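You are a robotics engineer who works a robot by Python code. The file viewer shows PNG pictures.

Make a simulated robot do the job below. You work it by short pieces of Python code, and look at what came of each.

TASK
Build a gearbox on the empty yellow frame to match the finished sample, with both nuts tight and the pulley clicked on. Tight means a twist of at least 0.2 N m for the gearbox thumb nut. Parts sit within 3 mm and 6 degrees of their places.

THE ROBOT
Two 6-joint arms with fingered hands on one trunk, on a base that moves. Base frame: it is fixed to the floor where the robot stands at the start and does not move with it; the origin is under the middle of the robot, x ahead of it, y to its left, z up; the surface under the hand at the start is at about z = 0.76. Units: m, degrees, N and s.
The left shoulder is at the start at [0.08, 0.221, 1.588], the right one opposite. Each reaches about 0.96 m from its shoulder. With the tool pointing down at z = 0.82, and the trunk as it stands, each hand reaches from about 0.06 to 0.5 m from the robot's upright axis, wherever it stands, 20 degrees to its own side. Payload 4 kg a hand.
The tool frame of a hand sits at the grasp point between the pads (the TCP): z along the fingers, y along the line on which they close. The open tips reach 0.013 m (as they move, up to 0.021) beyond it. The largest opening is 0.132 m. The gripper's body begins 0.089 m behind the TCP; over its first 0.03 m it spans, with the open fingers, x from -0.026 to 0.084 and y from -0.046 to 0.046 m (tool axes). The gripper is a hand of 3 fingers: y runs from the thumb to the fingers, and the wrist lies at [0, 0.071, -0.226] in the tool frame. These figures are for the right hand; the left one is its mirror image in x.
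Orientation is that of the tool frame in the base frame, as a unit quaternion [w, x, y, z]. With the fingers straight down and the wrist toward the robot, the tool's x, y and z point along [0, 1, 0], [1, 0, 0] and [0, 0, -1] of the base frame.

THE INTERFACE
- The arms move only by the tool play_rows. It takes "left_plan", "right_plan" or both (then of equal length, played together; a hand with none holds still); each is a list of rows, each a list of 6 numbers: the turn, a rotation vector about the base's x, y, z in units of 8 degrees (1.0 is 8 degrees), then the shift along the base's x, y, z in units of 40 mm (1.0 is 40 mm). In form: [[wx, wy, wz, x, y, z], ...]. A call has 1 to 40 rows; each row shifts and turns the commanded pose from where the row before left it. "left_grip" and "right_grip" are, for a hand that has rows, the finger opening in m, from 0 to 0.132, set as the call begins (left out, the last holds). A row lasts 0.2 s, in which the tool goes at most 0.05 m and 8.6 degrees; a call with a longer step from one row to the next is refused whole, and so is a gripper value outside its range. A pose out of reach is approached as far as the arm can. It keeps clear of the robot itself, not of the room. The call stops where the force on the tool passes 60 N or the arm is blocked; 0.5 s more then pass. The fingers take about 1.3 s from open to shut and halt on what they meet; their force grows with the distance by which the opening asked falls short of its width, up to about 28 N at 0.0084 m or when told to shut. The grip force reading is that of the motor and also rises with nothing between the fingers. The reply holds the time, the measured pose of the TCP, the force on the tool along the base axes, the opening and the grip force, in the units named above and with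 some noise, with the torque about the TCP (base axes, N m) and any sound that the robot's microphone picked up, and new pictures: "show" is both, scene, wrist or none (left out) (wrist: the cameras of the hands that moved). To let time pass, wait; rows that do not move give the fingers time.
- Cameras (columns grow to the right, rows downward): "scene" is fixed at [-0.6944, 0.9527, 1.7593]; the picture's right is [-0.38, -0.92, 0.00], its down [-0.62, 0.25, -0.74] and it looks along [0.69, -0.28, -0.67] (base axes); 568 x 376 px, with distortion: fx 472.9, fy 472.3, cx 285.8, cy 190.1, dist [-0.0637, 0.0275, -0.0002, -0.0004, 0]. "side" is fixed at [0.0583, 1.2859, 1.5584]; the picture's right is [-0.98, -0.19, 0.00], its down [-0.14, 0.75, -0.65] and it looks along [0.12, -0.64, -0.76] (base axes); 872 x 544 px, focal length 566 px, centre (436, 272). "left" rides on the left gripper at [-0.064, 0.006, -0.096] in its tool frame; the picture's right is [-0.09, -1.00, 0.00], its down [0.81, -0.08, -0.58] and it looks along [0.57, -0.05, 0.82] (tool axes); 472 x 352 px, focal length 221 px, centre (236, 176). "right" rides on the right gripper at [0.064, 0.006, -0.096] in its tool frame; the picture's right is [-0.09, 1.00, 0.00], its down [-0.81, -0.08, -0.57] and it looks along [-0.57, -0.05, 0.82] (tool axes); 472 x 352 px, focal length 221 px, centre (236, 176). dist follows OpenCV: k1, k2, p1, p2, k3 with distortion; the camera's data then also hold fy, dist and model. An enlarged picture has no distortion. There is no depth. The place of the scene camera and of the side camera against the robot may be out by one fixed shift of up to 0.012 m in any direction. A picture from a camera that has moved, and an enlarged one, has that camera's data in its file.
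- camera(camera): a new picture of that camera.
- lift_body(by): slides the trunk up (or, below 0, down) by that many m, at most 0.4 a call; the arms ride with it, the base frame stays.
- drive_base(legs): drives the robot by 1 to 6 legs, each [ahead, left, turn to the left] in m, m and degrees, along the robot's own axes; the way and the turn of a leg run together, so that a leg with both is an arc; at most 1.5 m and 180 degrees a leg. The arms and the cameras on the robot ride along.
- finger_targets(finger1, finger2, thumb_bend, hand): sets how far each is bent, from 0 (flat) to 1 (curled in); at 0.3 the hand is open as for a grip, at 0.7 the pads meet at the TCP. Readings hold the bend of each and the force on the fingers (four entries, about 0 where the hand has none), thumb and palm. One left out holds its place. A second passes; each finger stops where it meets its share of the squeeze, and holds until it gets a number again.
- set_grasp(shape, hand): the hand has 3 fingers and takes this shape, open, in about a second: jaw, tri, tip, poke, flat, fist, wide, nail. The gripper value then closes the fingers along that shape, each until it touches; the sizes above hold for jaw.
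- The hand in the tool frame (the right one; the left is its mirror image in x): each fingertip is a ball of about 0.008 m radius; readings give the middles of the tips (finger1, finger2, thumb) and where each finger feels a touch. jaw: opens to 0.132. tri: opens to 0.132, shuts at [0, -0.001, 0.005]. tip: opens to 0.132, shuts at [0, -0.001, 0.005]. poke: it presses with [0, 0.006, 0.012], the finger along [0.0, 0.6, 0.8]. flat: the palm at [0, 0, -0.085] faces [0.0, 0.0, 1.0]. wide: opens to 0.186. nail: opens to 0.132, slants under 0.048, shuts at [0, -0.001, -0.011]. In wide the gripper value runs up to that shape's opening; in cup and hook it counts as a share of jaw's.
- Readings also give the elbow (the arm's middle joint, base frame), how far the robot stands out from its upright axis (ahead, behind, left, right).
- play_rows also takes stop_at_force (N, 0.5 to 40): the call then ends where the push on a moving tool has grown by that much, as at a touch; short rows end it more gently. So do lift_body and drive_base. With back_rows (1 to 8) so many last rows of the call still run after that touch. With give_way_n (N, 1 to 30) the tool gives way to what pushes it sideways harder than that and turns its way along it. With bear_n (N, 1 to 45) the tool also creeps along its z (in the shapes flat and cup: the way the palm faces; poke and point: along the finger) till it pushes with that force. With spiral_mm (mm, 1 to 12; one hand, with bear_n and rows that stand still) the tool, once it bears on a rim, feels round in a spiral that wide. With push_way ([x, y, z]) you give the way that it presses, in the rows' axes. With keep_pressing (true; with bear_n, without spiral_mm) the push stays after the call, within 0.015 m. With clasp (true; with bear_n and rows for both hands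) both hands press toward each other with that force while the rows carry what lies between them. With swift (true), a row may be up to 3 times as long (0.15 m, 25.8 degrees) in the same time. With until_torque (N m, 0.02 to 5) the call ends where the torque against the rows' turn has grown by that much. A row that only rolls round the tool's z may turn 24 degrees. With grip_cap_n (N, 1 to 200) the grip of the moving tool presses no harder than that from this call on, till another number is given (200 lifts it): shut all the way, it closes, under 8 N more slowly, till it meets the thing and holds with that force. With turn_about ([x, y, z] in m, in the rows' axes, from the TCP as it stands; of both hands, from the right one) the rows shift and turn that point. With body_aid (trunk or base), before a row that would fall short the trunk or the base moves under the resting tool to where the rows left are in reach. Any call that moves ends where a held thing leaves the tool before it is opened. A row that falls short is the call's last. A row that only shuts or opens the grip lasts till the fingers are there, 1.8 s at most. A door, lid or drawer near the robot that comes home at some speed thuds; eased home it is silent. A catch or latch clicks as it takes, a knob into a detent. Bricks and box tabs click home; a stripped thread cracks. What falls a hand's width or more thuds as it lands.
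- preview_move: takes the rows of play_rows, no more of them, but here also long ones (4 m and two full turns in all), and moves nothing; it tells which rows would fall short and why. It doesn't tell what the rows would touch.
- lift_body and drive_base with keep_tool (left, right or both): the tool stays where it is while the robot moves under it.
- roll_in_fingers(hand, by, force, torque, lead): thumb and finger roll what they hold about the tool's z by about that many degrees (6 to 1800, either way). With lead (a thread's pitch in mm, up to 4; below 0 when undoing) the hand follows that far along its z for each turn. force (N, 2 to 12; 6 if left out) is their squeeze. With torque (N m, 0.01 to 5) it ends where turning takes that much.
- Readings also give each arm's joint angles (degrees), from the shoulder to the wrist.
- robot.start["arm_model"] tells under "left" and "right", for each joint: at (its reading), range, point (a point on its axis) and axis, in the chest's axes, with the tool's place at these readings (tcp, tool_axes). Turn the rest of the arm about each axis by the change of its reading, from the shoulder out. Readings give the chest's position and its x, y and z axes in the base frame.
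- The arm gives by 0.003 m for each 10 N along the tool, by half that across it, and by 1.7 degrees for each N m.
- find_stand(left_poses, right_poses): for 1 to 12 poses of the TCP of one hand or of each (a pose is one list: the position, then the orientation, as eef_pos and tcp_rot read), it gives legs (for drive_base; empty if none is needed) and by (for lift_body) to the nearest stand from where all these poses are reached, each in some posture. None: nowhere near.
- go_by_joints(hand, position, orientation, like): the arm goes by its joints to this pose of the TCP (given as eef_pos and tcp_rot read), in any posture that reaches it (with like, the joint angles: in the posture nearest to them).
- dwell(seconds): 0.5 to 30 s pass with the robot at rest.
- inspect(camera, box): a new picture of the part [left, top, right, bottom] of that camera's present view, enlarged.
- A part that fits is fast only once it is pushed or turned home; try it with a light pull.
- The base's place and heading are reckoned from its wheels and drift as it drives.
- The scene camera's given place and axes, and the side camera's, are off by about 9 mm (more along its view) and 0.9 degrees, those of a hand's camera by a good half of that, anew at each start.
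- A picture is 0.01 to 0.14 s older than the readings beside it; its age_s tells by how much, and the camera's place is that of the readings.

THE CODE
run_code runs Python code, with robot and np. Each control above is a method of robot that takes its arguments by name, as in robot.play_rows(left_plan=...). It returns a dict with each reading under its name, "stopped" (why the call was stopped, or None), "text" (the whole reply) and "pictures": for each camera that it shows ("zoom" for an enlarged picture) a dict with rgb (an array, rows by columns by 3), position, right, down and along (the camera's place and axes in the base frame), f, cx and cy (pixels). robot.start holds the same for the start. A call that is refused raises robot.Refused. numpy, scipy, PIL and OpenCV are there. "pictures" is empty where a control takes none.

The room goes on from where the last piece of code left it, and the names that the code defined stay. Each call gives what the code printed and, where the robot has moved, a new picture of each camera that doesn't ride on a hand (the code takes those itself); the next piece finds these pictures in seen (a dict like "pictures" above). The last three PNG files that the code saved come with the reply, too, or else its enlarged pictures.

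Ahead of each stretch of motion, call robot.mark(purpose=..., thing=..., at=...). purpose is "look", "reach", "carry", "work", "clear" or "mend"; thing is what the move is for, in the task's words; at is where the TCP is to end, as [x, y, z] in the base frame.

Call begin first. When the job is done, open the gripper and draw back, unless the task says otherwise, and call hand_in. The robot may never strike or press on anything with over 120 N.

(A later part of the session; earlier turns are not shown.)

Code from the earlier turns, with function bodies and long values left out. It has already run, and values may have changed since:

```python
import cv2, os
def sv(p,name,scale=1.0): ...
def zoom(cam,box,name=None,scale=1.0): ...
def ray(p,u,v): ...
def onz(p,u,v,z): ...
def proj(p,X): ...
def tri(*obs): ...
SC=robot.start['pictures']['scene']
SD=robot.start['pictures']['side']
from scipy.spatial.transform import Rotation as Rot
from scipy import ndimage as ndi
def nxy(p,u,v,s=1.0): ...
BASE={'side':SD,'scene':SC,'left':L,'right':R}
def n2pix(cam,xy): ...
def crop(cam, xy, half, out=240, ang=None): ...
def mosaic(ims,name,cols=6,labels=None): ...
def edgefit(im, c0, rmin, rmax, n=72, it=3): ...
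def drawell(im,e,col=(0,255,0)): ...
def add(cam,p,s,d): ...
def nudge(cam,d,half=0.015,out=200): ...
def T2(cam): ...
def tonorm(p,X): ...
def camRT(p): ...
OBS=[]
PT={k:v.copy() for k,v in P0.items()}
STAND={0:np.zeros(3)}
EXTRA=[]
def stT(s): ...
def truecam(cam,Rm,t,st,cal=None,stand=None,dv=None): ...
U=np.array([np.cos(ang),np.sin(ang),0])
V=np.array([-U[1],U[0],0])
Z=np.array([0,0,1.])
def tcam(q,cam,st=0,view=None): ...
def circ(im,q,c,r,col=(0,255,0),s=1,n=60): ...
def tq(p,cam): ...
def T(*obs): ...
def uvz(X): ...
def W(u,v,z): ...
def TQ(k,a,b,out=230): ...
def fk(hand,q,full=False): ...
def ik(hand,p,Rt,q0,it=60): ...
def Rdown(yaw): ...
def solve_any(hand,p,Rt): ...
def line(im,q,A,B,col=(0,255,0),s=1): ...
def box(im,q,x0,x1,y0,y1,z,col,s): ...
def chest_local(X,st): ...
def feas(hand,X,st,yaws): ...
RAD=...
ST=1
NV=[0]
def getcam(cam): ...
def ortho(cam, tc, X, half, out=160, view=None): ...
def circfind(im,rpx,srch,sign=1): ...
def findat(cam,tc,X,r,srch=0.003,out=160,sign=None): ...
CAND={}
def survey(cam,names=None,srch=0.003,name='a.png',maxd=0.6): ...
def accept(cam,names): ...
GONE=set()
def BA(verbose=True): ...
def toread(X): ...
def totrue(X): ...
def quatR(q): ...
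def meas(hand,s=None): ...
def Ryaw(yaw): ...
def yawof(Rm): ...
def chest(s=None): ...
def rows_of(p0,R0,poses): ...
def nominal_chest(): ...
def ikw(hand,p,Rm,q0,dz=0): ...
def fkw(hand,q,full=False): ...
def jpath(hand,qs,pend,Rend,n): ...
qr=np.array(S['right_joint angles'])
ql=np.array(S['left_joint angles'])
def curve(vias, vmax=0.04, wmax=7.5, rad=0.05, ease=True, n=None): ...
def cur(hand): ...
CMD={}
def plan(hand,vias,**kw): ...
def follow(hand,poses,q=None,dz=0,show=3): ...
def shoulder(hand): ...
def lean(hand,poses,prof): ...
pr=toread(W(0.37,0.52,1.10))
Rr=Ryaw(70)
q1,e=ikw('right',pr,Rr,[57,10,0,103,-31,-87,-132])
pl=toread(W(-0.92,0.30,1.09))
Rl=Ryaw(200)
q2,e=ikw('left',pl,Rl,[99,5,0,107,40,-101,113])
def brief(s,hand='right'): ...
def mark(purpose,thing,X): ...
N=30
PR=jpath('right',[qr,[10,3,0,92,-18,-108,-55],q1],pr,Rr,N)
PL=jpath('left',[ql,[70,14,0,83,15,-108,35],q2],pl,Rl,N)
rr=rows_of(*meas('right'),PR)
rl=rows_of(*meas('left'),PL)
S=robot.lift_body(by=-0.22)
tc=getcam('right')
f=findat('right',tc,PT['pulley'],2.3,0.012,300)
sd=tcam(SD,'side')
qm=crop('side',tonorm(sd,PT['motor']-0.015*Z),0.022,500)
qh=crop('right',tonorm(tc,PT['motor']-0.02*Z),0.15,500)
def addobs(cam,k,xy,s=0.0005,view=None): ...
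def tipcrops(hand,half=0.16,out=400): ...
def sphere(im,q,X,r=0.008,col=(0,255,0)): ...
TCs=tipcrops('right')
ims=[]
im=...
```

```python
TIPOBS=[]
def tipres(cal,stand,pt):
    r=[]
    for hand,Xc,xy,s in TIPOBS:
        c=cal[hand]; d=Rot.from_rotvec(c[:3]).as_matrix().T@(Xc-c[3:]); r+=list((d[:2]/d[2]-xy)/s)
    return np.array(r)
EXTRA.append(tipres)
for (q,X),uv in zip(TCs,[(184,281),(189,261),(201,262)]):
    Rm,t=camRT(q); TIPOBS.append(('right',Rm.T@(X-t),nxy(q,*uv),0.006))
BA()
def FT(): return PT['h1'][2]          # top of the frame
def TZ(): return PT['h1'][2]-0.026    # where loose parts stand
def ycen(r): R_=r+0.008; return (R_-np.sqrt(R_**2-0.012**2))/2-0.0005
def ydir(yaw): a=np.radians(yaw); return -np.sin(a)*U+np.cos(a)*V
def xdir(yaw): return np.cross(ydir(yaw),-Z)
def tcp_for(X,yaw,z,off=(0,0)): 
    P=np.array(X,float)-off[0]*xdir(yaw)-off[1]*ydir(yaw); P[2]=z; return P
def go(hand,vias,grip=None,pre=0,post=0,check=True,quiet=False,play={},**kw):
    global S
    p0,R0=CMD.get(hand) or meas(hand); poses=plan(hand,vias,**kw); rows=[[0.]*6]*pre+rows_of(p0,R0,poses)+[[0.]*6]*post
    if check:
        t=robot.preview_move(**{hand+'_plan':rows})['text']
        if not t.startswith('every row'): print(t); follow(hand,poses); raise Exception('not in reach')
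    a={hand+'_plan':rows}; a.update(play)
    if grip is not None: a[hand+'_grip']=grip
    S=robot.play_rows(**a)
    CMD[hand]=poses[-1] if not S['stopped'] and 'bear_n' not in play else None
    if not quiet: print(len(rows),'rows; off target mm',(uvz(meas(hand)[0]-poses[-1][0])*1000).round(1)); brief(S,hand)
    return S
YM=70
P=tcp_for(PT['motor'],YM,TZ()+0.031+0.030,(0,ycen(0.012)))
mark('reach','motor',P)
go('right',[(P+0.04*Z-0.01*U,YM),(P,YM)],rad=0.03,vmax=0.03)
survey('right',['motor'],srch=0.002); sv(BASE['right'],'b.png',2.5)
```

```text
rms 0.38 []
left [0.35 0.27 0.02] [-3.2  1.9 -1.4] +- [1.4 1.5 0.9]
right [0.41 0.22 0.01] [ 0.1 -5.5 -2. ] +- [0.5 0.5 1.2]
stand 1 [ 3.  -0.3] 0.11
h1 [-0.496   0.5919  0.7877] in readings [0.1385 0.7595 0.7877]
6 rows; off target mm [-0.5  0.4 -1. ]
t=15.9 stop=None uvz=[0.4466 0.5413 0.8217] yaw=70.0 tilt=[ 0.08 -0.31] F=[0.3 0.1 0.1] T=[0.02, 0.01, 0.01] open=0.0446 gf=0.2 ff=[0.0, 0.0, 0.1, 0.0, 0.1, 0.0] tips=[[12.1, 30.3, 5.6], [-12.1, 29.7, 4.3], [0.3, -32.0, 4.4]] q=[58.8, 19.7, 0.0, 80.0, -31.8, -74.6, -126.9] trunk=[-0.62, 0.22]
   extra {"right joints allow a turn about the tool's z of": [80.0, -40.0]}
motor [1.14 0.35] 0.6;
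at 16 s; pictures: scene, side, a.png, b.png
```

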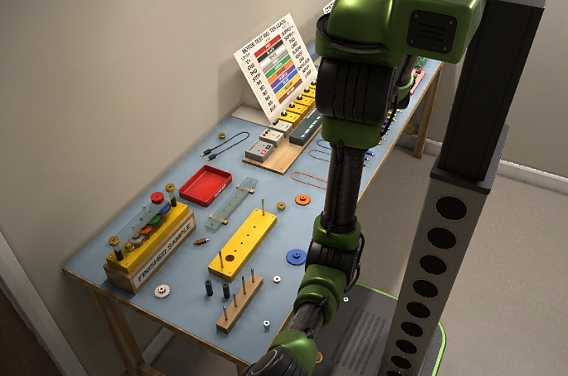

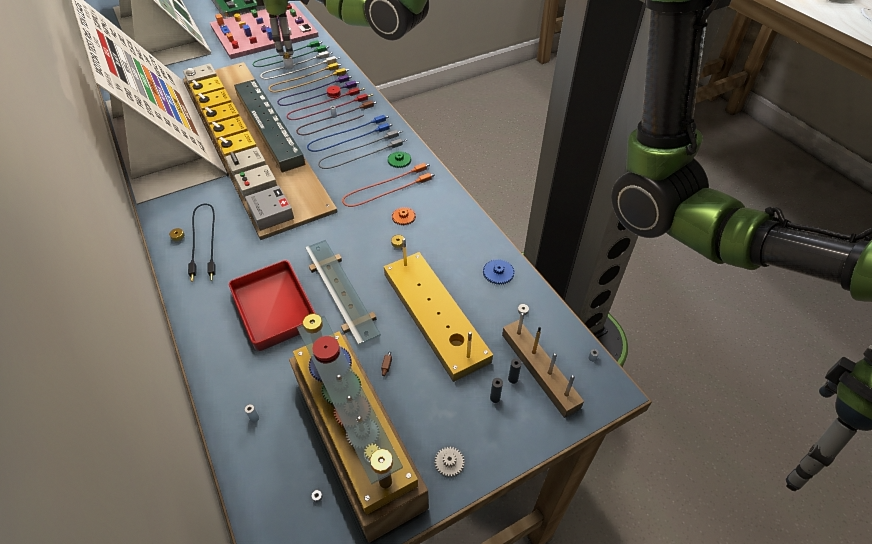

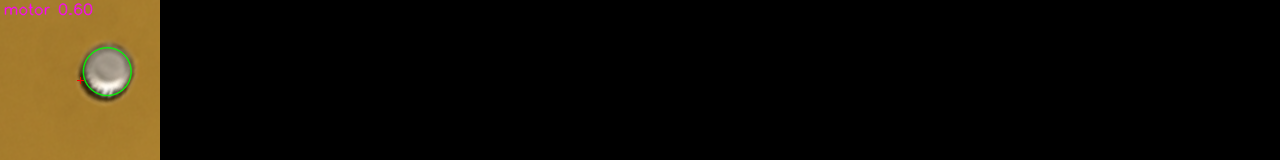

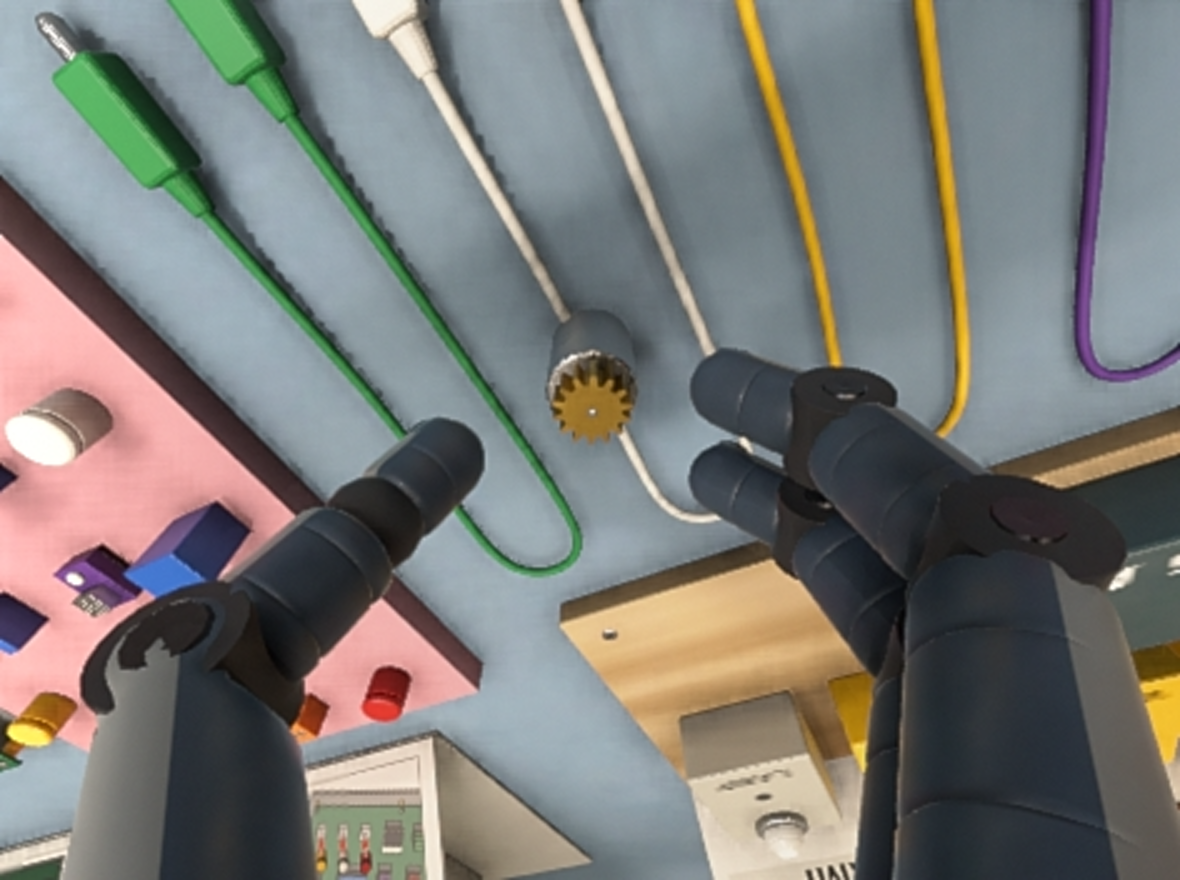

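```python
accept('right',['motor']); BA()
def lastview(hand): return f'{hand[0]}{NV[0]}'
def overlay(cam,X,circles,half,out=600,view=None):
    tc=tcam(BASE[cam],cam,ST,view); q=tcam(crop(cam,tonorm(tc,X),half,out),cam,ST,view); im=q['rgb'].copy()
    for c,r in circles: circ(im,q,c,r)
    return im,q
m=PT['motor']; print(uvz(m),TZ())
def atz(X,z): return np.array([X[0],X[1],z])
cs=[(atz(m,m[2]-0.0006),0.0096),(atz(m,m[2]-0.0106),0.012),(atz(m,TZ()),0.012)]
i1,_=overlay('right',m-0.015*Z,cs,0.2,view=lastview('right'))
i2,_=overlay('side',m-0.015*Z,cs,0.03)
sv(np.hstack([i1,i2]),'a.png')
P=tcp_for(PT['motor'],YM,TZ()+0.030,(0,ycen(0.012)))
mark('reach','motor',P)
go('right',[(P,YM)],vmax=0.015,grip=0.036)
survey('right',['motor'],srch=0.002,name='c.png'); sv(BASE['right'],'b.png',2.5)
```

```text
rms 0.38 []
left [0.35 0.29 0.  ] [-3.   2.  -1.5] +- [1.4 1.5 0.9]
right [ 0.38  0.2  -0.02] [ 0.2 -5.6 -1.9] +- [0.5 0.5 1.2]
stand 1 [ 2.4 -0.1] 0.1
h1 [-0.4962  0.5915  0.7876] in readings [0.1384 0.7592 0.7876]
[0.4461 0.5413 0.802 ] 0.7616272662956693
4 rows; off target mm [ 0.3 -0.6  0.5]
t=18.0 stop=None uvz=[0.4478 0.5402 0.7921] yaw=70.0 tilt=[ 0.24 -0.27] F=[-0.2  0.2  0.2] T=[0.03, 0.01, 0.02] open=0.0357 gf=0.0 ff=[0.0, 0.0, 0.0, 0.0, 0.0, 0.1] tips=[[11.9, 25.6, 5.2], [-12.2, 25.8, 5.6], [0.6, -27.2, 4.5]] q=[58.9, 19.9, 0.0, 74.5, -32.6, -70.0, -124.0] trunk=[-0.62, 0.22]
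   extra {"right joints allow a turn about the tool's z of": [300.0, -40.0]}
motor [-0.31  0.06] 0.67;
at 18 s; pictures: scene, side, a.png, c.png, b.png
```

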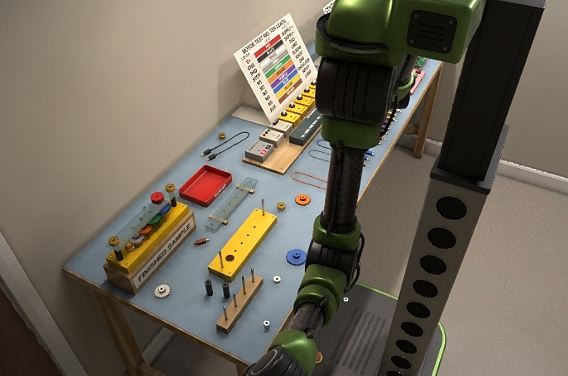

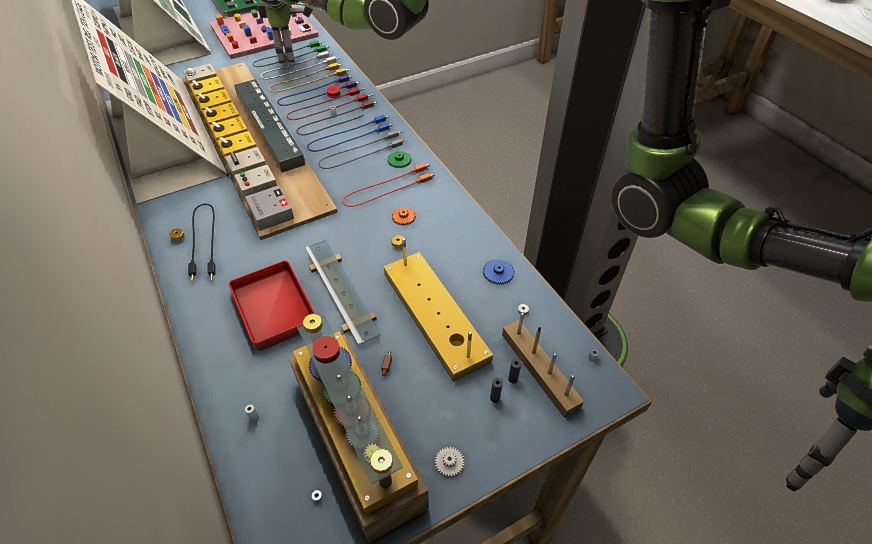

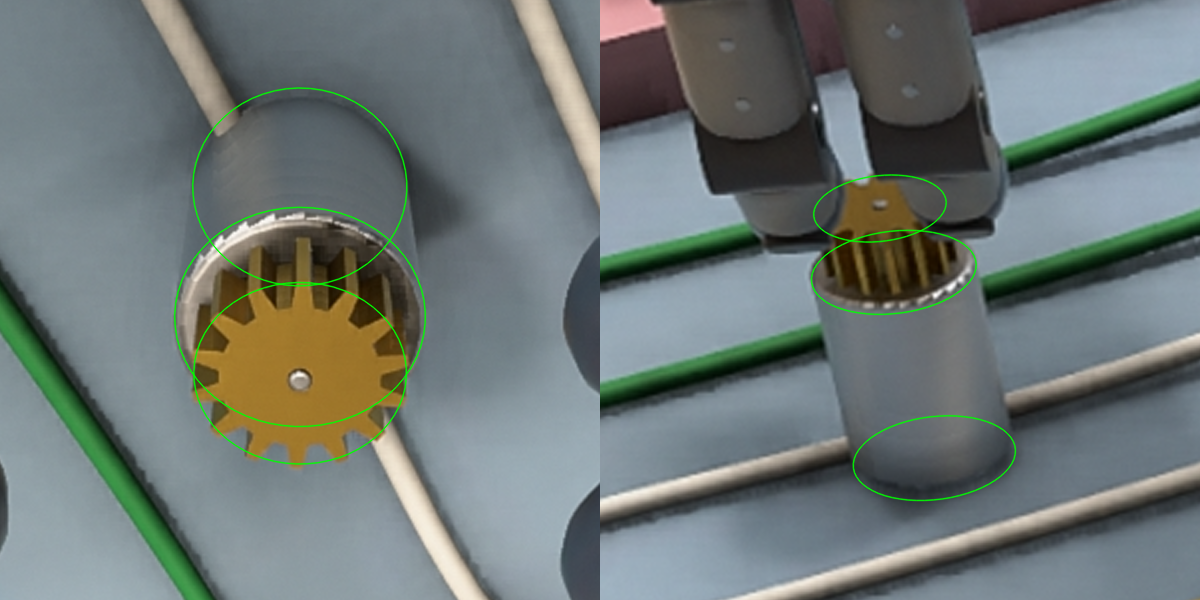

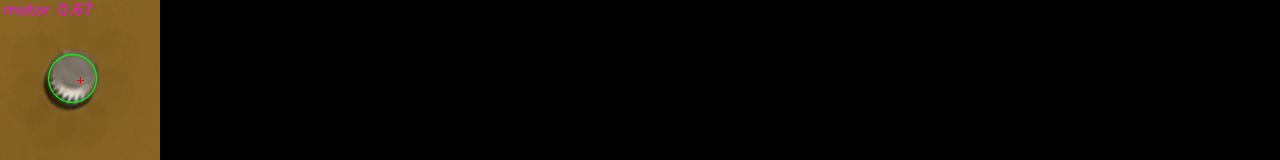

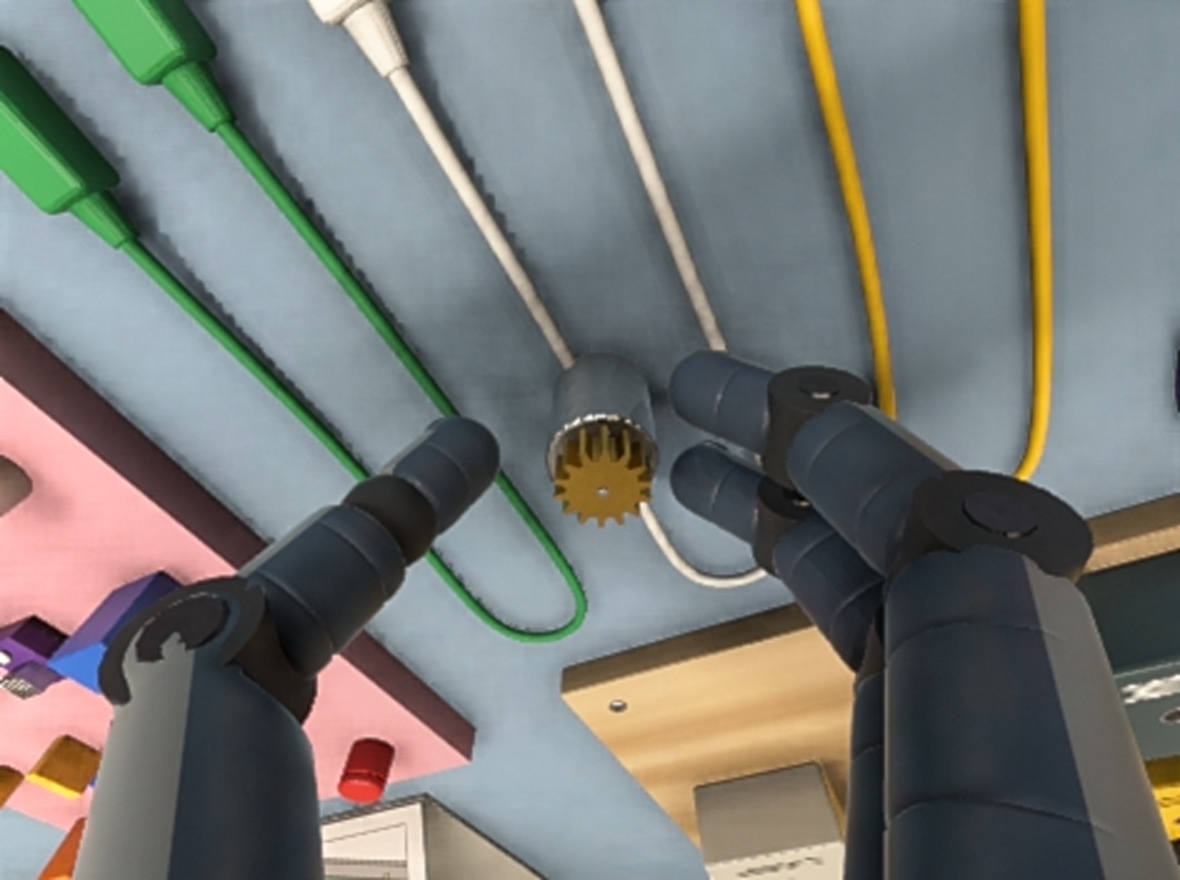

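```python
accept('right',['motor']); BA(False)
def grip(hand,val,cap=None,n=1):
    global S
    a={hand+'_plan':[[0.]*6]*n,hand+'_grip':val}
    if cap: a['grip_cap_n']=cap
    S=robot.play_rows(**a); brief(S,hand)
def toolpose(hand,view=None):
    # true pose of the tool that goes with the present hand picture
    Rm,t=camRT(BASE[hand]); Rc,tcm=MOUNT[hand]; Rt=Rm@Rc.T; p=t-Rt@tcm; A,b=stT(STAND[ST]); return A@p+b,A@Rt
MOUNT={}
for h in('left','right'):
    Rm,t=camRT(robot.start['pictures'][h]); p,Rt=meas(h,robot.start); MOUNT[h]=(Rt.T@Rm,Rt.T@(t-p))
print(MOUNT['right'])
def intool(hand,X): p,Rt=toolpose(hand); return Rt.T@(np.array(X)-p)
getcam('right'); print('before',intool('right',PT['motor'])*1000)
mark('reach','motor',P)
grip('right',0.0,14)
tc=getcam('right'); f=findat('right',tc,PT['motor'],-1.0,0.004); print(f['off']*1000,f['score'],intool('right',f['X'])*1000)
m=f['X']; cs=[(atz(m,m[2]-0.0006),0.0096),(atz(m,m[2]-0.0106),0.012),(atz(m,TZ()),0.012)]
i1,_=overlay('right',m-0.015*Z,cs,0.25); i2,_=overlay('side',m-0.015*Z,cs,0.03); sv(np.hstack([i1,i2]),'a.png')
```

```text
(array([[-0.0926, -0.8146, -0.5726],
       [ 0.9957, -0.0758, -0.0531],
       [-0.0002, -0.5751,  0.8181]]), array([ 0.064,  0.008, -0.095]))
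before [ -0.5772   4.988  -10.1132]
t=19.4 stop=None uvz=[0.4479 0.5401 0.7917] yaw=70.0 tilt=[ 0.24 -0.27] F=[ 0.1 -0.1  0.2] T=[0.0, 0.02, 0.02] open=0.0161 gf=10.6 ff=[3.1, 5.2, 0.1, 0.0, 7.9, 0.1] tips=[[11.2, 14.3, 4.9], [-11.6, 16.3, 5.0], [0.8, -16.1, 2.6]] q=[58.9, 19.9, 0.0, 74.5, -32.6, -70.0, -124.0] trunk=[-0.62, 0.22]
   extra {'left_mean force': [0.08, 0.13, 0.14], 'right_mean force': [-0.13, 0.04, 0.01], 'right_touch': [[0.007, 0.0088, 0.0051], [-0.0098, 0.0124, 0.0045], [-0.0004, -0.0102, 0.0042]], "right joints allow a turn about the tool's z of": [300.0, -40.0]}
[1.0496 0.1766] 0.7315630912780762 [ -1.2547   4.0899 -10.4317]
at 19 s; pictures: scene, side, a.png
```

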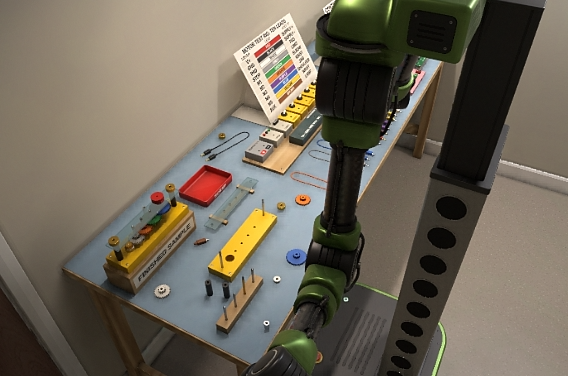

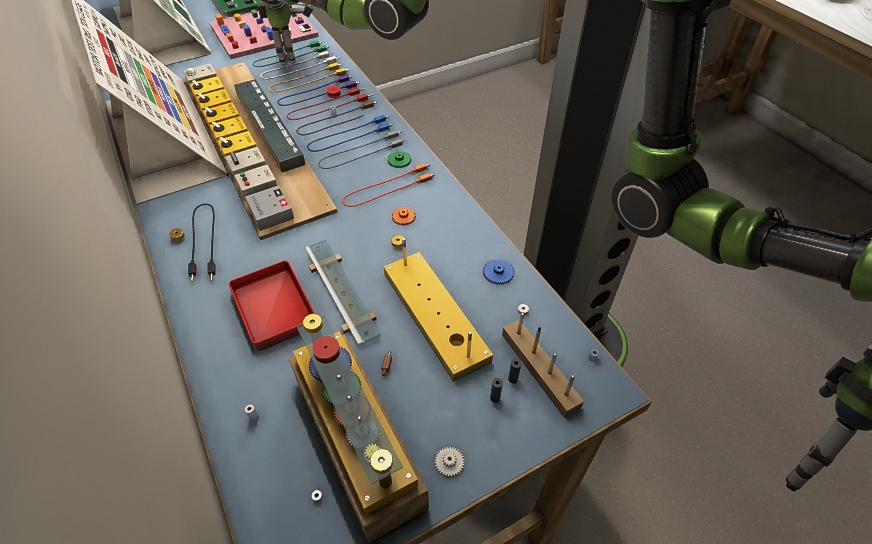

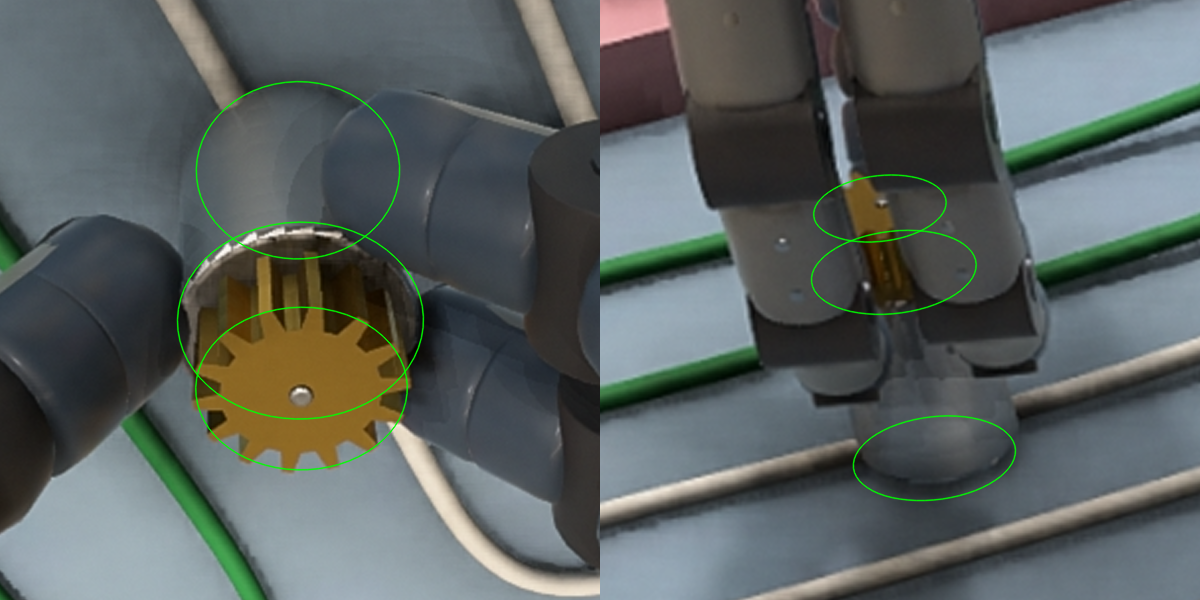

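```python
Rm,t=camRT(BASE['right']); p,Rt=meas('right'); print('mount now',Rt.T@(t-p),np.degrees(Rot.from_matrix((Rt.T@Rm)@MOUNT['right'][0].T).as_rotvec()))
GONE.add('motor')
P0_=cur('right')[:3]
P=tcp_for(PT['hm'],180,FT()+0.030+0.012,(-0.001,0.002))
mark('carry','motor',P)
go('right',[(P0_+0.09*Z,YM),(W(0.2,0.66,0.90),95),(W(-0.1,0.72,0.905),135),(atz(P,0.905),180),(P,180)],rad=[0.05,0.15,0.15,0.04],vmax=0.045)
survey('right',srch=0.003,name='a.png'); sv(BASE['right'],'b.png',2.5)
Rm,t=camRT(BASE['right']); p,Rt=meas('right'); print('mount now',Rt.T@(t-p),np.degrees(Rot.from_matrix((Rt.T@Rm)@MOUNT['right'][0].T).as_rotvec()))
```

```text
mount now [ 0.0641  0.005  -0.0949] [-0.0767  0.0516  0.0845]
28 rows; off target mm [-0.7 -1.6  0.2]
t=26.5 stop=None uvz=[-0.5246  0.5919  0.8298] yaw=180.3 tilt=[0.16 0.2 ] F=[ 0.   0.4 -0.5] T=[-0.01, 0.01, -0.01] open=0.0158 gf=14.1 ff=[5.1, 10.7, 0.0, 0.0, 13.8, 0.0] tips=[[11.7, 11.5, 4.0], [-11.6, 16.3, 5.0], [0.4, -15.6, 3.7]] q=[-64.9, 21.9, 0.0, 77.9, -36.3, -81.9, -115.7] trunk=[-0.62, 0.22]
   extra {'right_touch': [[0.0068, 0.0085, 0.0038], [-0.0093, 0.0118, 0.0047], [-0.0004, -0.0097, 0.0037]], "right joints allow a turn about the tool's z of": [60.0, -50.0]}
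white [2.63 1.34] 0.27; 
mount now [ 0.0642  0.0062 -0.0953] [ 0.0808 -0.0151  0.124 ]
at 26 s; pictures: scene, side, a.png, b.png
```

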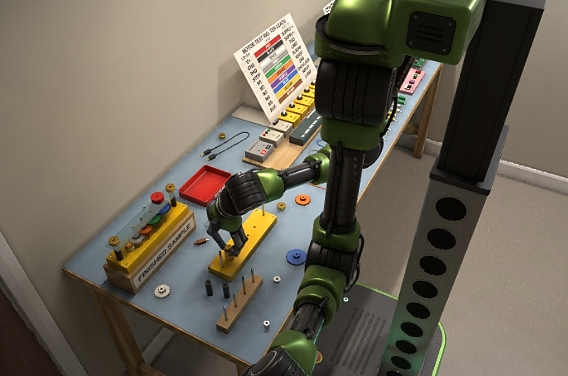

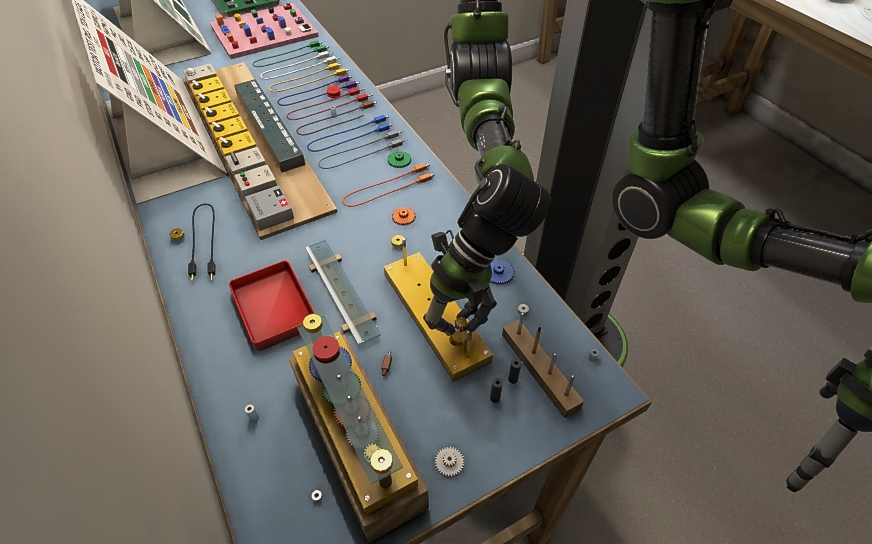

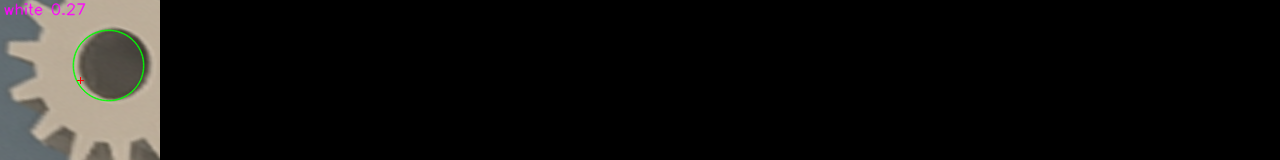

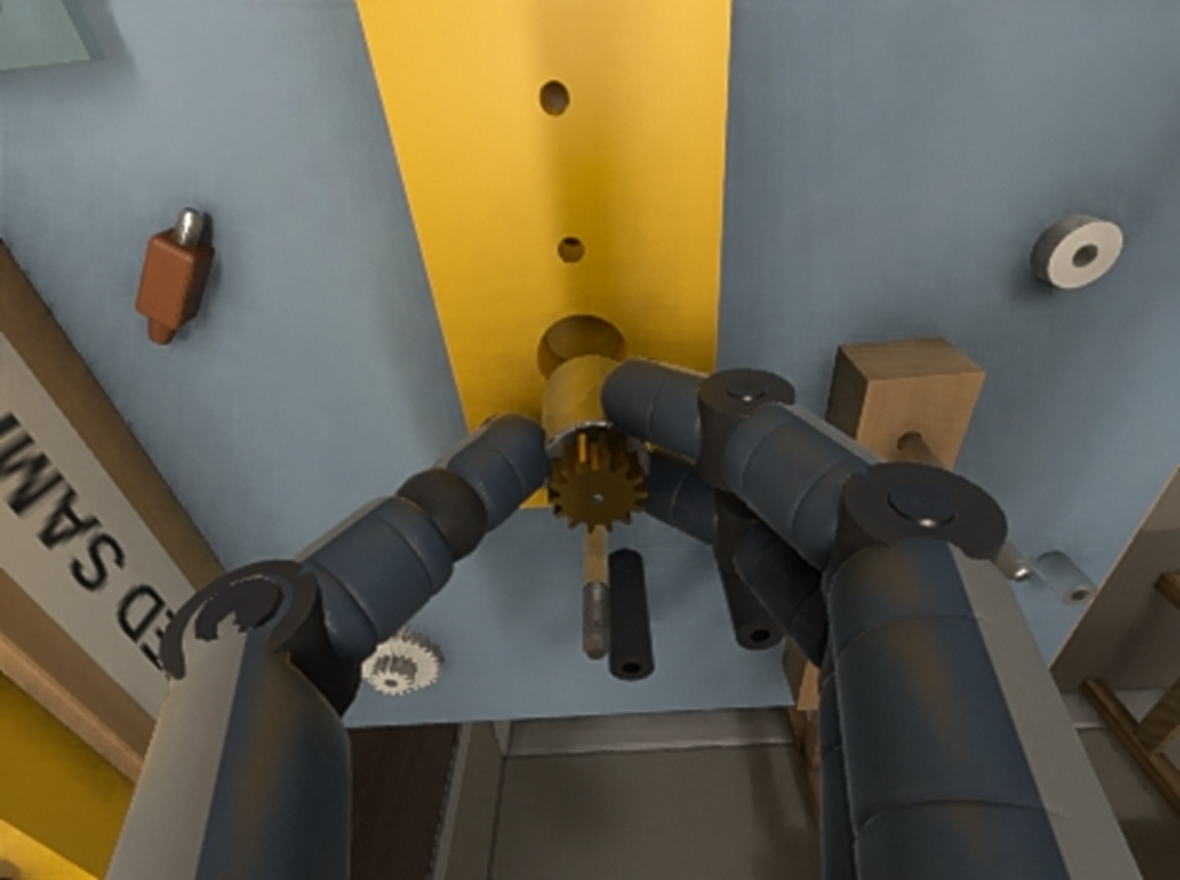

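```python
VSIG=[np.radians(0.12)]*3+[0.0006]*3
for h,sx in(('left',-1),('right',1)): MOUNT[h]=(MOUNT[h][0],np.array([0.064*sx,0.006,-0.0957]))
survey('right',['h1','h2','collar','white','pil1','pil2','sp2','stA'],srch=0.007,name='a.png')
sd=tcam(SD,'side');sc=tcam(SC,'scene')
X=atz(PT['hm'],FT()+0.022)
qa=crop('side',tonorm(sd,X),0.036,700);qb=crop('scene',tonorm(sc,X),0.028,700); sv(np.hstack([qa['rgb'],qb['rgb']]),'b.png')
```

```text
h1 [3.64 1.6 ] 0.79; h2 [3.57 1.58] 0.91; collar [4.03 1.79] 0.69; white [3.17 1.47] 0.6; pil1 [3.54 1.42] 0.63; pil2 [3.37 1.39] 0.71; sp2 [4.22 1.77] 0.5; stA [-0.7   0.97] 0.28;
at 26 s; pictures: a.png, b.png
```

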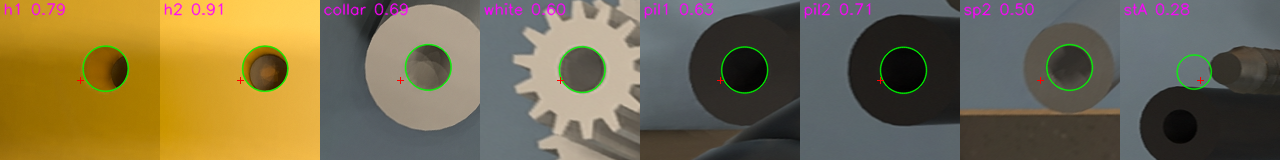

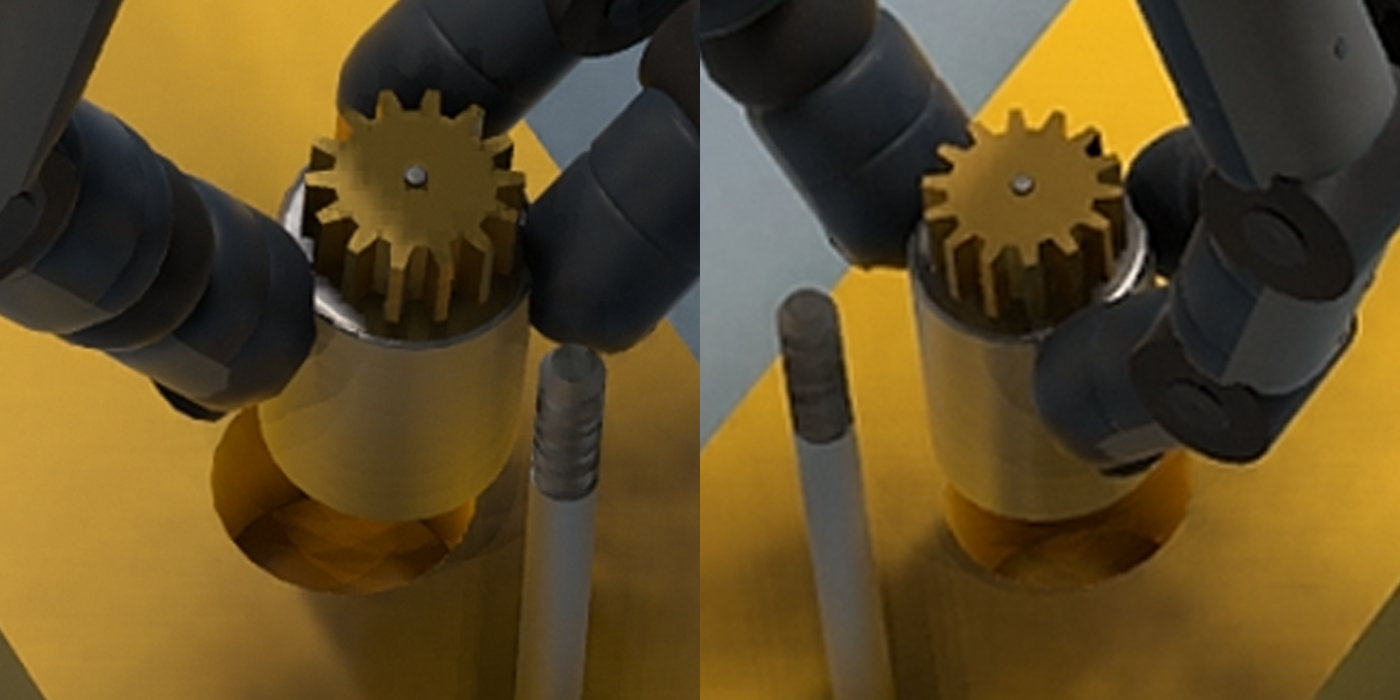

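```python
Xtop0,_=T((qa,'side',1,415,176),(qb,'scene',1,322,183)); 
accept('right',['h1','h2','collar','white','pil1','pil2','sp2']); BA()
from scipy.optimize import minimize
def projN(q,X):
    d=X-q['position']; z=d@q['along']; return np.stack([q['cx']+q['f']*(d@q['right'])/z,q['cy']+q['f']*(d@q['down'])/z],-1)
def model_pts(q,c,ax,prims):
    e=q['position']-c; e=e-ax*(e@ax); dist=np.linalg.norm(e); e/=dist; s=np.cross(ax,e); out=[]
    for pr in prims:
        if pr[0]=='sil':
            _,a,b,r=pr[:4]; n=max(6,int(abs(b-a)*1.2)); h=np.linspace(a,b,n)/1000; r/=1000; k=r/dist
            for sg in(-1,1): out.append(c+h[:,None]*ax+r*(k*e+sg*np.sqrt(1-k*k)*s))
        else:
            _,a,r=pr[:3]; t=np.linspace(-np.pi,np.pi,max(20,int(r*5))) if pr[0]=='circ' else np.linspace(-1.45,1.45,max(10,int(r*2.5)))+(np.pi if pr[0]=='back' else 0)
            out.append(c+a/1000*ax+r/1000*(np.cos(t)[:,None]*e+np.sin(t)[:,None]*s))
    return [projN(q,X) for X in out]
def tensor(im,sg):
    g=np.sqrt(im.astype(np.float32)+8); g=cv2.GaussianBlur(g,(0,0),sg); gy,gx=np.gradient(g,axis=(0,1)); A=np.stack([(gx*gx).sum(2),(gx*gy).sum(2),(gy*gy).sum(2)],-1)
    m=np.sqrt(A[...,0]+A[...,2]); return A,np.percentile(m,88)+1e-6
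def axis_of(t): a=Z+np.tan(np.radians(t[0]))*U+np.tan(np.radians(t[1]))*V; return a/np.linalg.norm(a)
def fitcyl(qs,c0,prims,t0=(0,0),free=(1,1,1,1,1),sigs=(5,2.5,1.5),grid=0):
    x=np.r_[0,0,0,t0].astype(float); fr=np.array(free,bool)
    def pose(x): return c0+(x[0]*U+x[1]*V+x[2]*Z)/1000,axis_of(x[3:])
    for isg,sg in enumerate(sigs):
        Ts=[tensor(q['rgb'],sg) for q in qs]
        def cost(y):
            xx=x.copy();xx[fr]=y; c,ax=pose(xx); tot=[]
            for q,(A,sat) in zip(qs,Ts):
                PP=model_pts(q,c,ax,prims); Pn=np.vstack(PP); t=np.vstack([np.gradient(p_,axis=0) for p_ in PP]); t/=np.linalg.norm(t,axis=1)[:,None]+1e-9; nx,ny=-t[:,1],t[:,0]
                a=np.stack([ndi.map_coordinates(A[...,i],[Pn[:,1]-.5,Pn[:,0]-.5],order=1) for i in range(3)],1)
                g=np.sqrt(np.maximum(a[:,0]*nx*nx+2*a[:,1]*nx*ny+a[:,2]*ny*ny,0)); h=np.sqrt(np.maximum(a[:,0]*ny*ny-2*a[:,1]*nx*ny+a[:,2]*nx*nx,0)); g=np.maximum(g-0.7*h,0); tot.append((g/(g+sat)).mean())
            return -np.mean(tot)
        y=x[fr]
        if grid and isg==0:
            rng=np.random.default_rng(0); C=[y]+[y+rng.uniform(-grid,grid,len(y)) for _ in range(500)]; y=min(C,key=cost)
        st=[0.6,0.3,0.15][min(isg,2)]
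        r=minimize(cost,y,method='Nelder-Mead',options=dict(initial_simplex=np.vstack([y,y+st*np.eye(len(y))]),xatol=0.01,fatol=1e-5,maxfev=400)); x[fr]=r.x
    c,ax=pose(x); ims=[]
    for q in qs:
        im=q['rgb'].copy()
        for p_ in model_pts(q,c,ax,prims): cv2.polylines(im,[((p_-.5)*16).astype(np.int32)],False,(0,255,0),1,cv2.LINE_AA,4)
        ims.append(im)
    return dict(c=c,ax=ax,tilt=x[3:].copy(),score=-r.fun,ims=ims)
def views(X,half,cams=('side','scene'),out=460):
    qs=[]
    for cam in cams:
        if cam in('left','right'): getcam(cam) if False else None
        vw=lastview(cam) if cam in('left','right') else None
        tc=tcam(BASE[cam],cam,ST,vw); dep=(X-tc['position'])@tc['along']
        qs.append(tcam(crop(cam,tonorm(tc,X),half/dep,out),cam,ST,vw))
    return qs
Xtop,r=T((qa,'side',1,415,176),(qb,'scene',1,322,183)); print(uvz(Xtop-PT['hm'])*1000,r)
MOT=[('circ',0,1.0),('front',-11.0,12),('sil',-12,-39,12),('front',-39.6,12)]
qs=views(Xtop-0.02*Z,0.03,('side','scene','right'))
F=fitcyl(qs[:2],Xtop,MOT,free=(0,0,0,1,1),grid=3); F=fitcyl(qs[:2],F['c'],MOT,t0=F['tilt'],sigs=(2,1.5))
print(uvz(F['c']-PT['hm'])*1000,F['tilt'],F['score'],'bottom',uvz(F['c']-0.0404*F['ax']-PT['hm'])*1000)
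F3=fitcyl(qs[2:],F['c'],MOT,t0=F['tilt'],free=(0,0,0,0,1),sigs=(2,)); print(F3['tilt'])
sv(np.hstack(F['ims']+F3['ims']),'a.png')
```

```text
rms 0.37 []
left [0.34 0.26 0.02] [-3.3 -0.4 -1.3] +- [1.4 1.2 1. ]
right [0.39 0.25 0.04] [ 0.4 -5.3  0.1] +- [0.4 0.4 0.7]
stand 1 [ 1.5 -1.5] 0.08
h1 [-0.4937  0.5912  0.7866] in readings [0.1406 0.7586 0.7866]
[-4.7686 -3.0215 53.5067] [0.0001, 0.0001]
[-5.1876 -2.6115 54.9226] [-2.4443 -0.7068] 0.3665499972547046 bottom [-3.4648 -2.1136 14.5624]
[-2.4443 -0.749 ]
at 26 s; pictures: a.png
```

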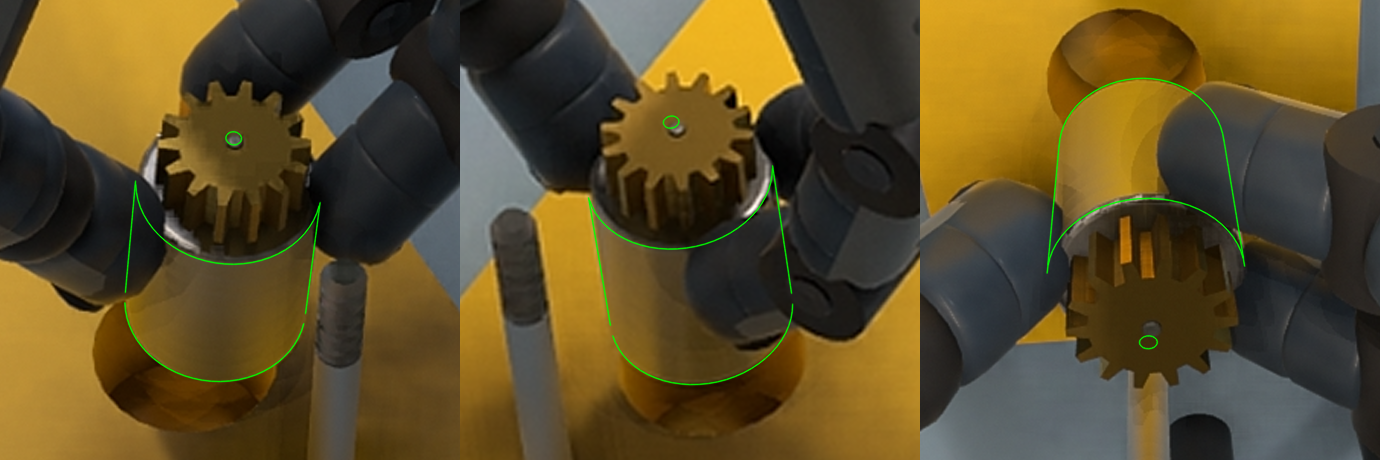

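```python
for L_ in(37.5,38.0,38.5,39):
    MOT=[('circ',0,1.0),('sil',-12,-L_,12),('front',-L_,12)]
    F=fitcyl(qs,Xtop,MOT,t0=(-2,-1),free=(0,0,0,1,1),sigs=(3,1.5)); print(L_,F['tilt'],round(F['score'],3),'bottom',uvz(F['c']-0.0404*F['ax']-PT['hm'])*1000)
    if L_==38.5: sv(np.hstack(F['ims']),'a.png')
```

```text
37.5 [-1.4074 -1.621 ] 0.402 bottom [-3.7767 -1.879  13.1351]
38.0 [-1.544  -1.6209] 0.42 bottom [-3.6804 -1.8792 13.1375]
38.5 [-1.6279 -1.5952] 0.4 bottom [-3.6213 -1.8973 13.1387]
39 [-2.1119 -1.255 ] 0.346 bottom [-3.2801 -2.1373 13.1438]
at 26 s; pictures: a.png
```

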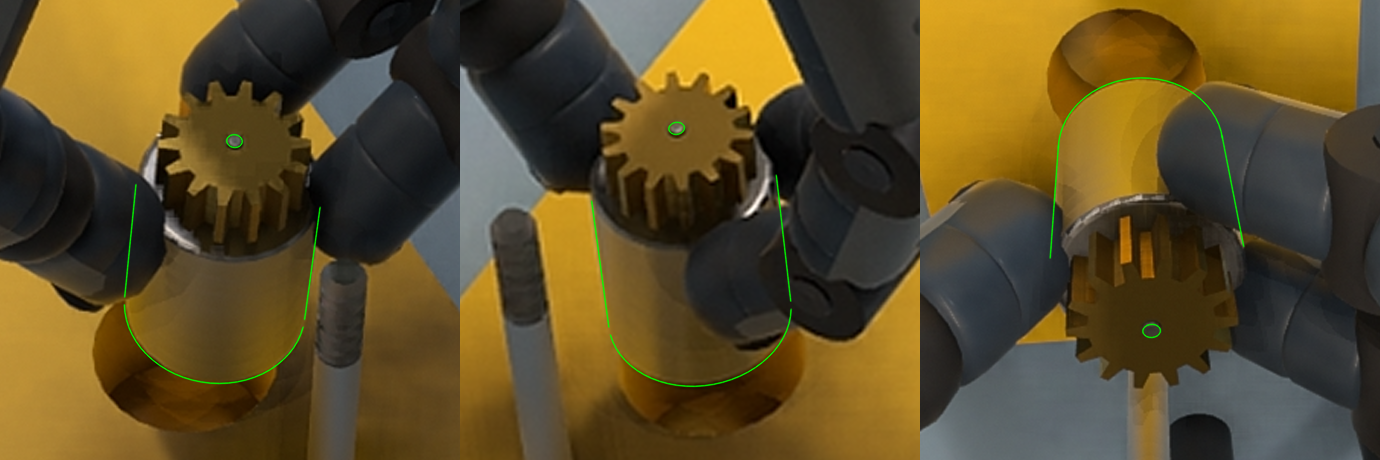

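```python
def rel(hand,steps,grip=None,quiet=False,**play):
    # steps: list of (shift in true axes, rotation vector in radians) per row
    global S
    A,_=stT(STAND[ST]); rows=[[float(x) for x in np.r_[np.degrees(A.T@np.array(w,float))/8,A.T@np.array(d,float)/0.04]] for d,w in steps]
    a={hand+'_plan':rows}; a.update(play)
    if grip is not None: a[hand+'_grip']=grip
    old=CMD.get(hand); S=robot.play_rows(**a)
    if old is not None and not S['stopped'] and 'bear_n' not in play and 'give_way_n' not in play:
        p,Rm=old
        for d,w in steps: p=p+A.T@np.array(d,float); Rm=Rot.from_rotvec(A.T@np.array(w,float)).as_matrix()@Rm
        CMD[hand]=(p,Rm)
    else: CMD[hand]=None
    if not quiet: brief(S,hand)
    return S
O3=np.zeros(3)
def corr(hand,c,ax,ct,axt=Z):
    p=totrue((CMD.get(hand) or meas(hand))[0]); w=np.cross(ax,axt); w=w/(np.linalg.norm(w)+1e-12)*np.arcsin(np.linalg.norm(w))
    return ct+Rot.from_rotvec(w).apply(p-c)-p,w
def split(d,w,fr): return [(d*f,w*f) for f in fr]
ax=axis_of((-1.55,-1.62)); bot=Xtop-0.0404*ax
d,w=corr('right',bot,ax,PT['hm']+0.002*Z); print(uvz(d)*1000,np.degrees(w))
mark('carry','motor',cur('right')[:3]+d)
rel('right',split(d,w,[0.6,0.4]))
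getcam('right');NV[0]+=1
qs=views(PT['hm']+0.022*Z,0.03)
F0=fitcyl(qs,PT['hm']+0.0424*Z,[('circ',0,1.0)],free=(1,1,1,0,0),sigs=(2.5,1.5))
MOT=[('circ',0,1.0),('sil',-12,-38,12),('front',-38,12)]
F=fitcyl(qs,F0['c'],MOT,free=(0,0,0,1,1),sigs=(3,1.5)); print(F['tilt'],round(F['score'],3),'top',uvz(F['c']-PT['hm'])*1000,'bottom',uvz(F['c']-0.0404*F['ax']-PT['hm'])*1000)
sv(np.hstack(F['ims']),'a.png',1.4)
```

```text
[  4.482    2.722  -11.3142] [ 0.162   2.2356 -0.    ]
t=27.2 stop=None uvz=[-0.519   0.5935  0.8187] yaw=180.2 tilt=[-1.26 -1.36] F=[-0.5 -0.8 -0.8] T=[0.02, 0.0, 0.04] open=0.0158 gf=13.8 ff=[5.1, 10.7, 0.0, 0.1, 13.6, 0.0] tips=[[11.7, 11.5, 4.0], [-11.6, 16.3, 5.0], [0.4, -15.6, 3.7]] q=[-63.4, 20.9, 0.0, 78.0, -34.0, -80.1, -115.8] trunk=[-0.62, 0.22]
   extra {'right_touch': [[0.0074, 0.0089, 0.0034], [-0.009, 0.0122, 0.0042], [0.0001, -0.0105, 0.0039]], "right joints allow a turn about the tool's z of": [70.0, -50.0]}
[-0.0159 -0.0301] 0.355 top [ 1.1649  0.1741 42.7322] bottom [1.1761 0.1953 2.3322]
at 27 s; pictures: scene, side, a.png
```

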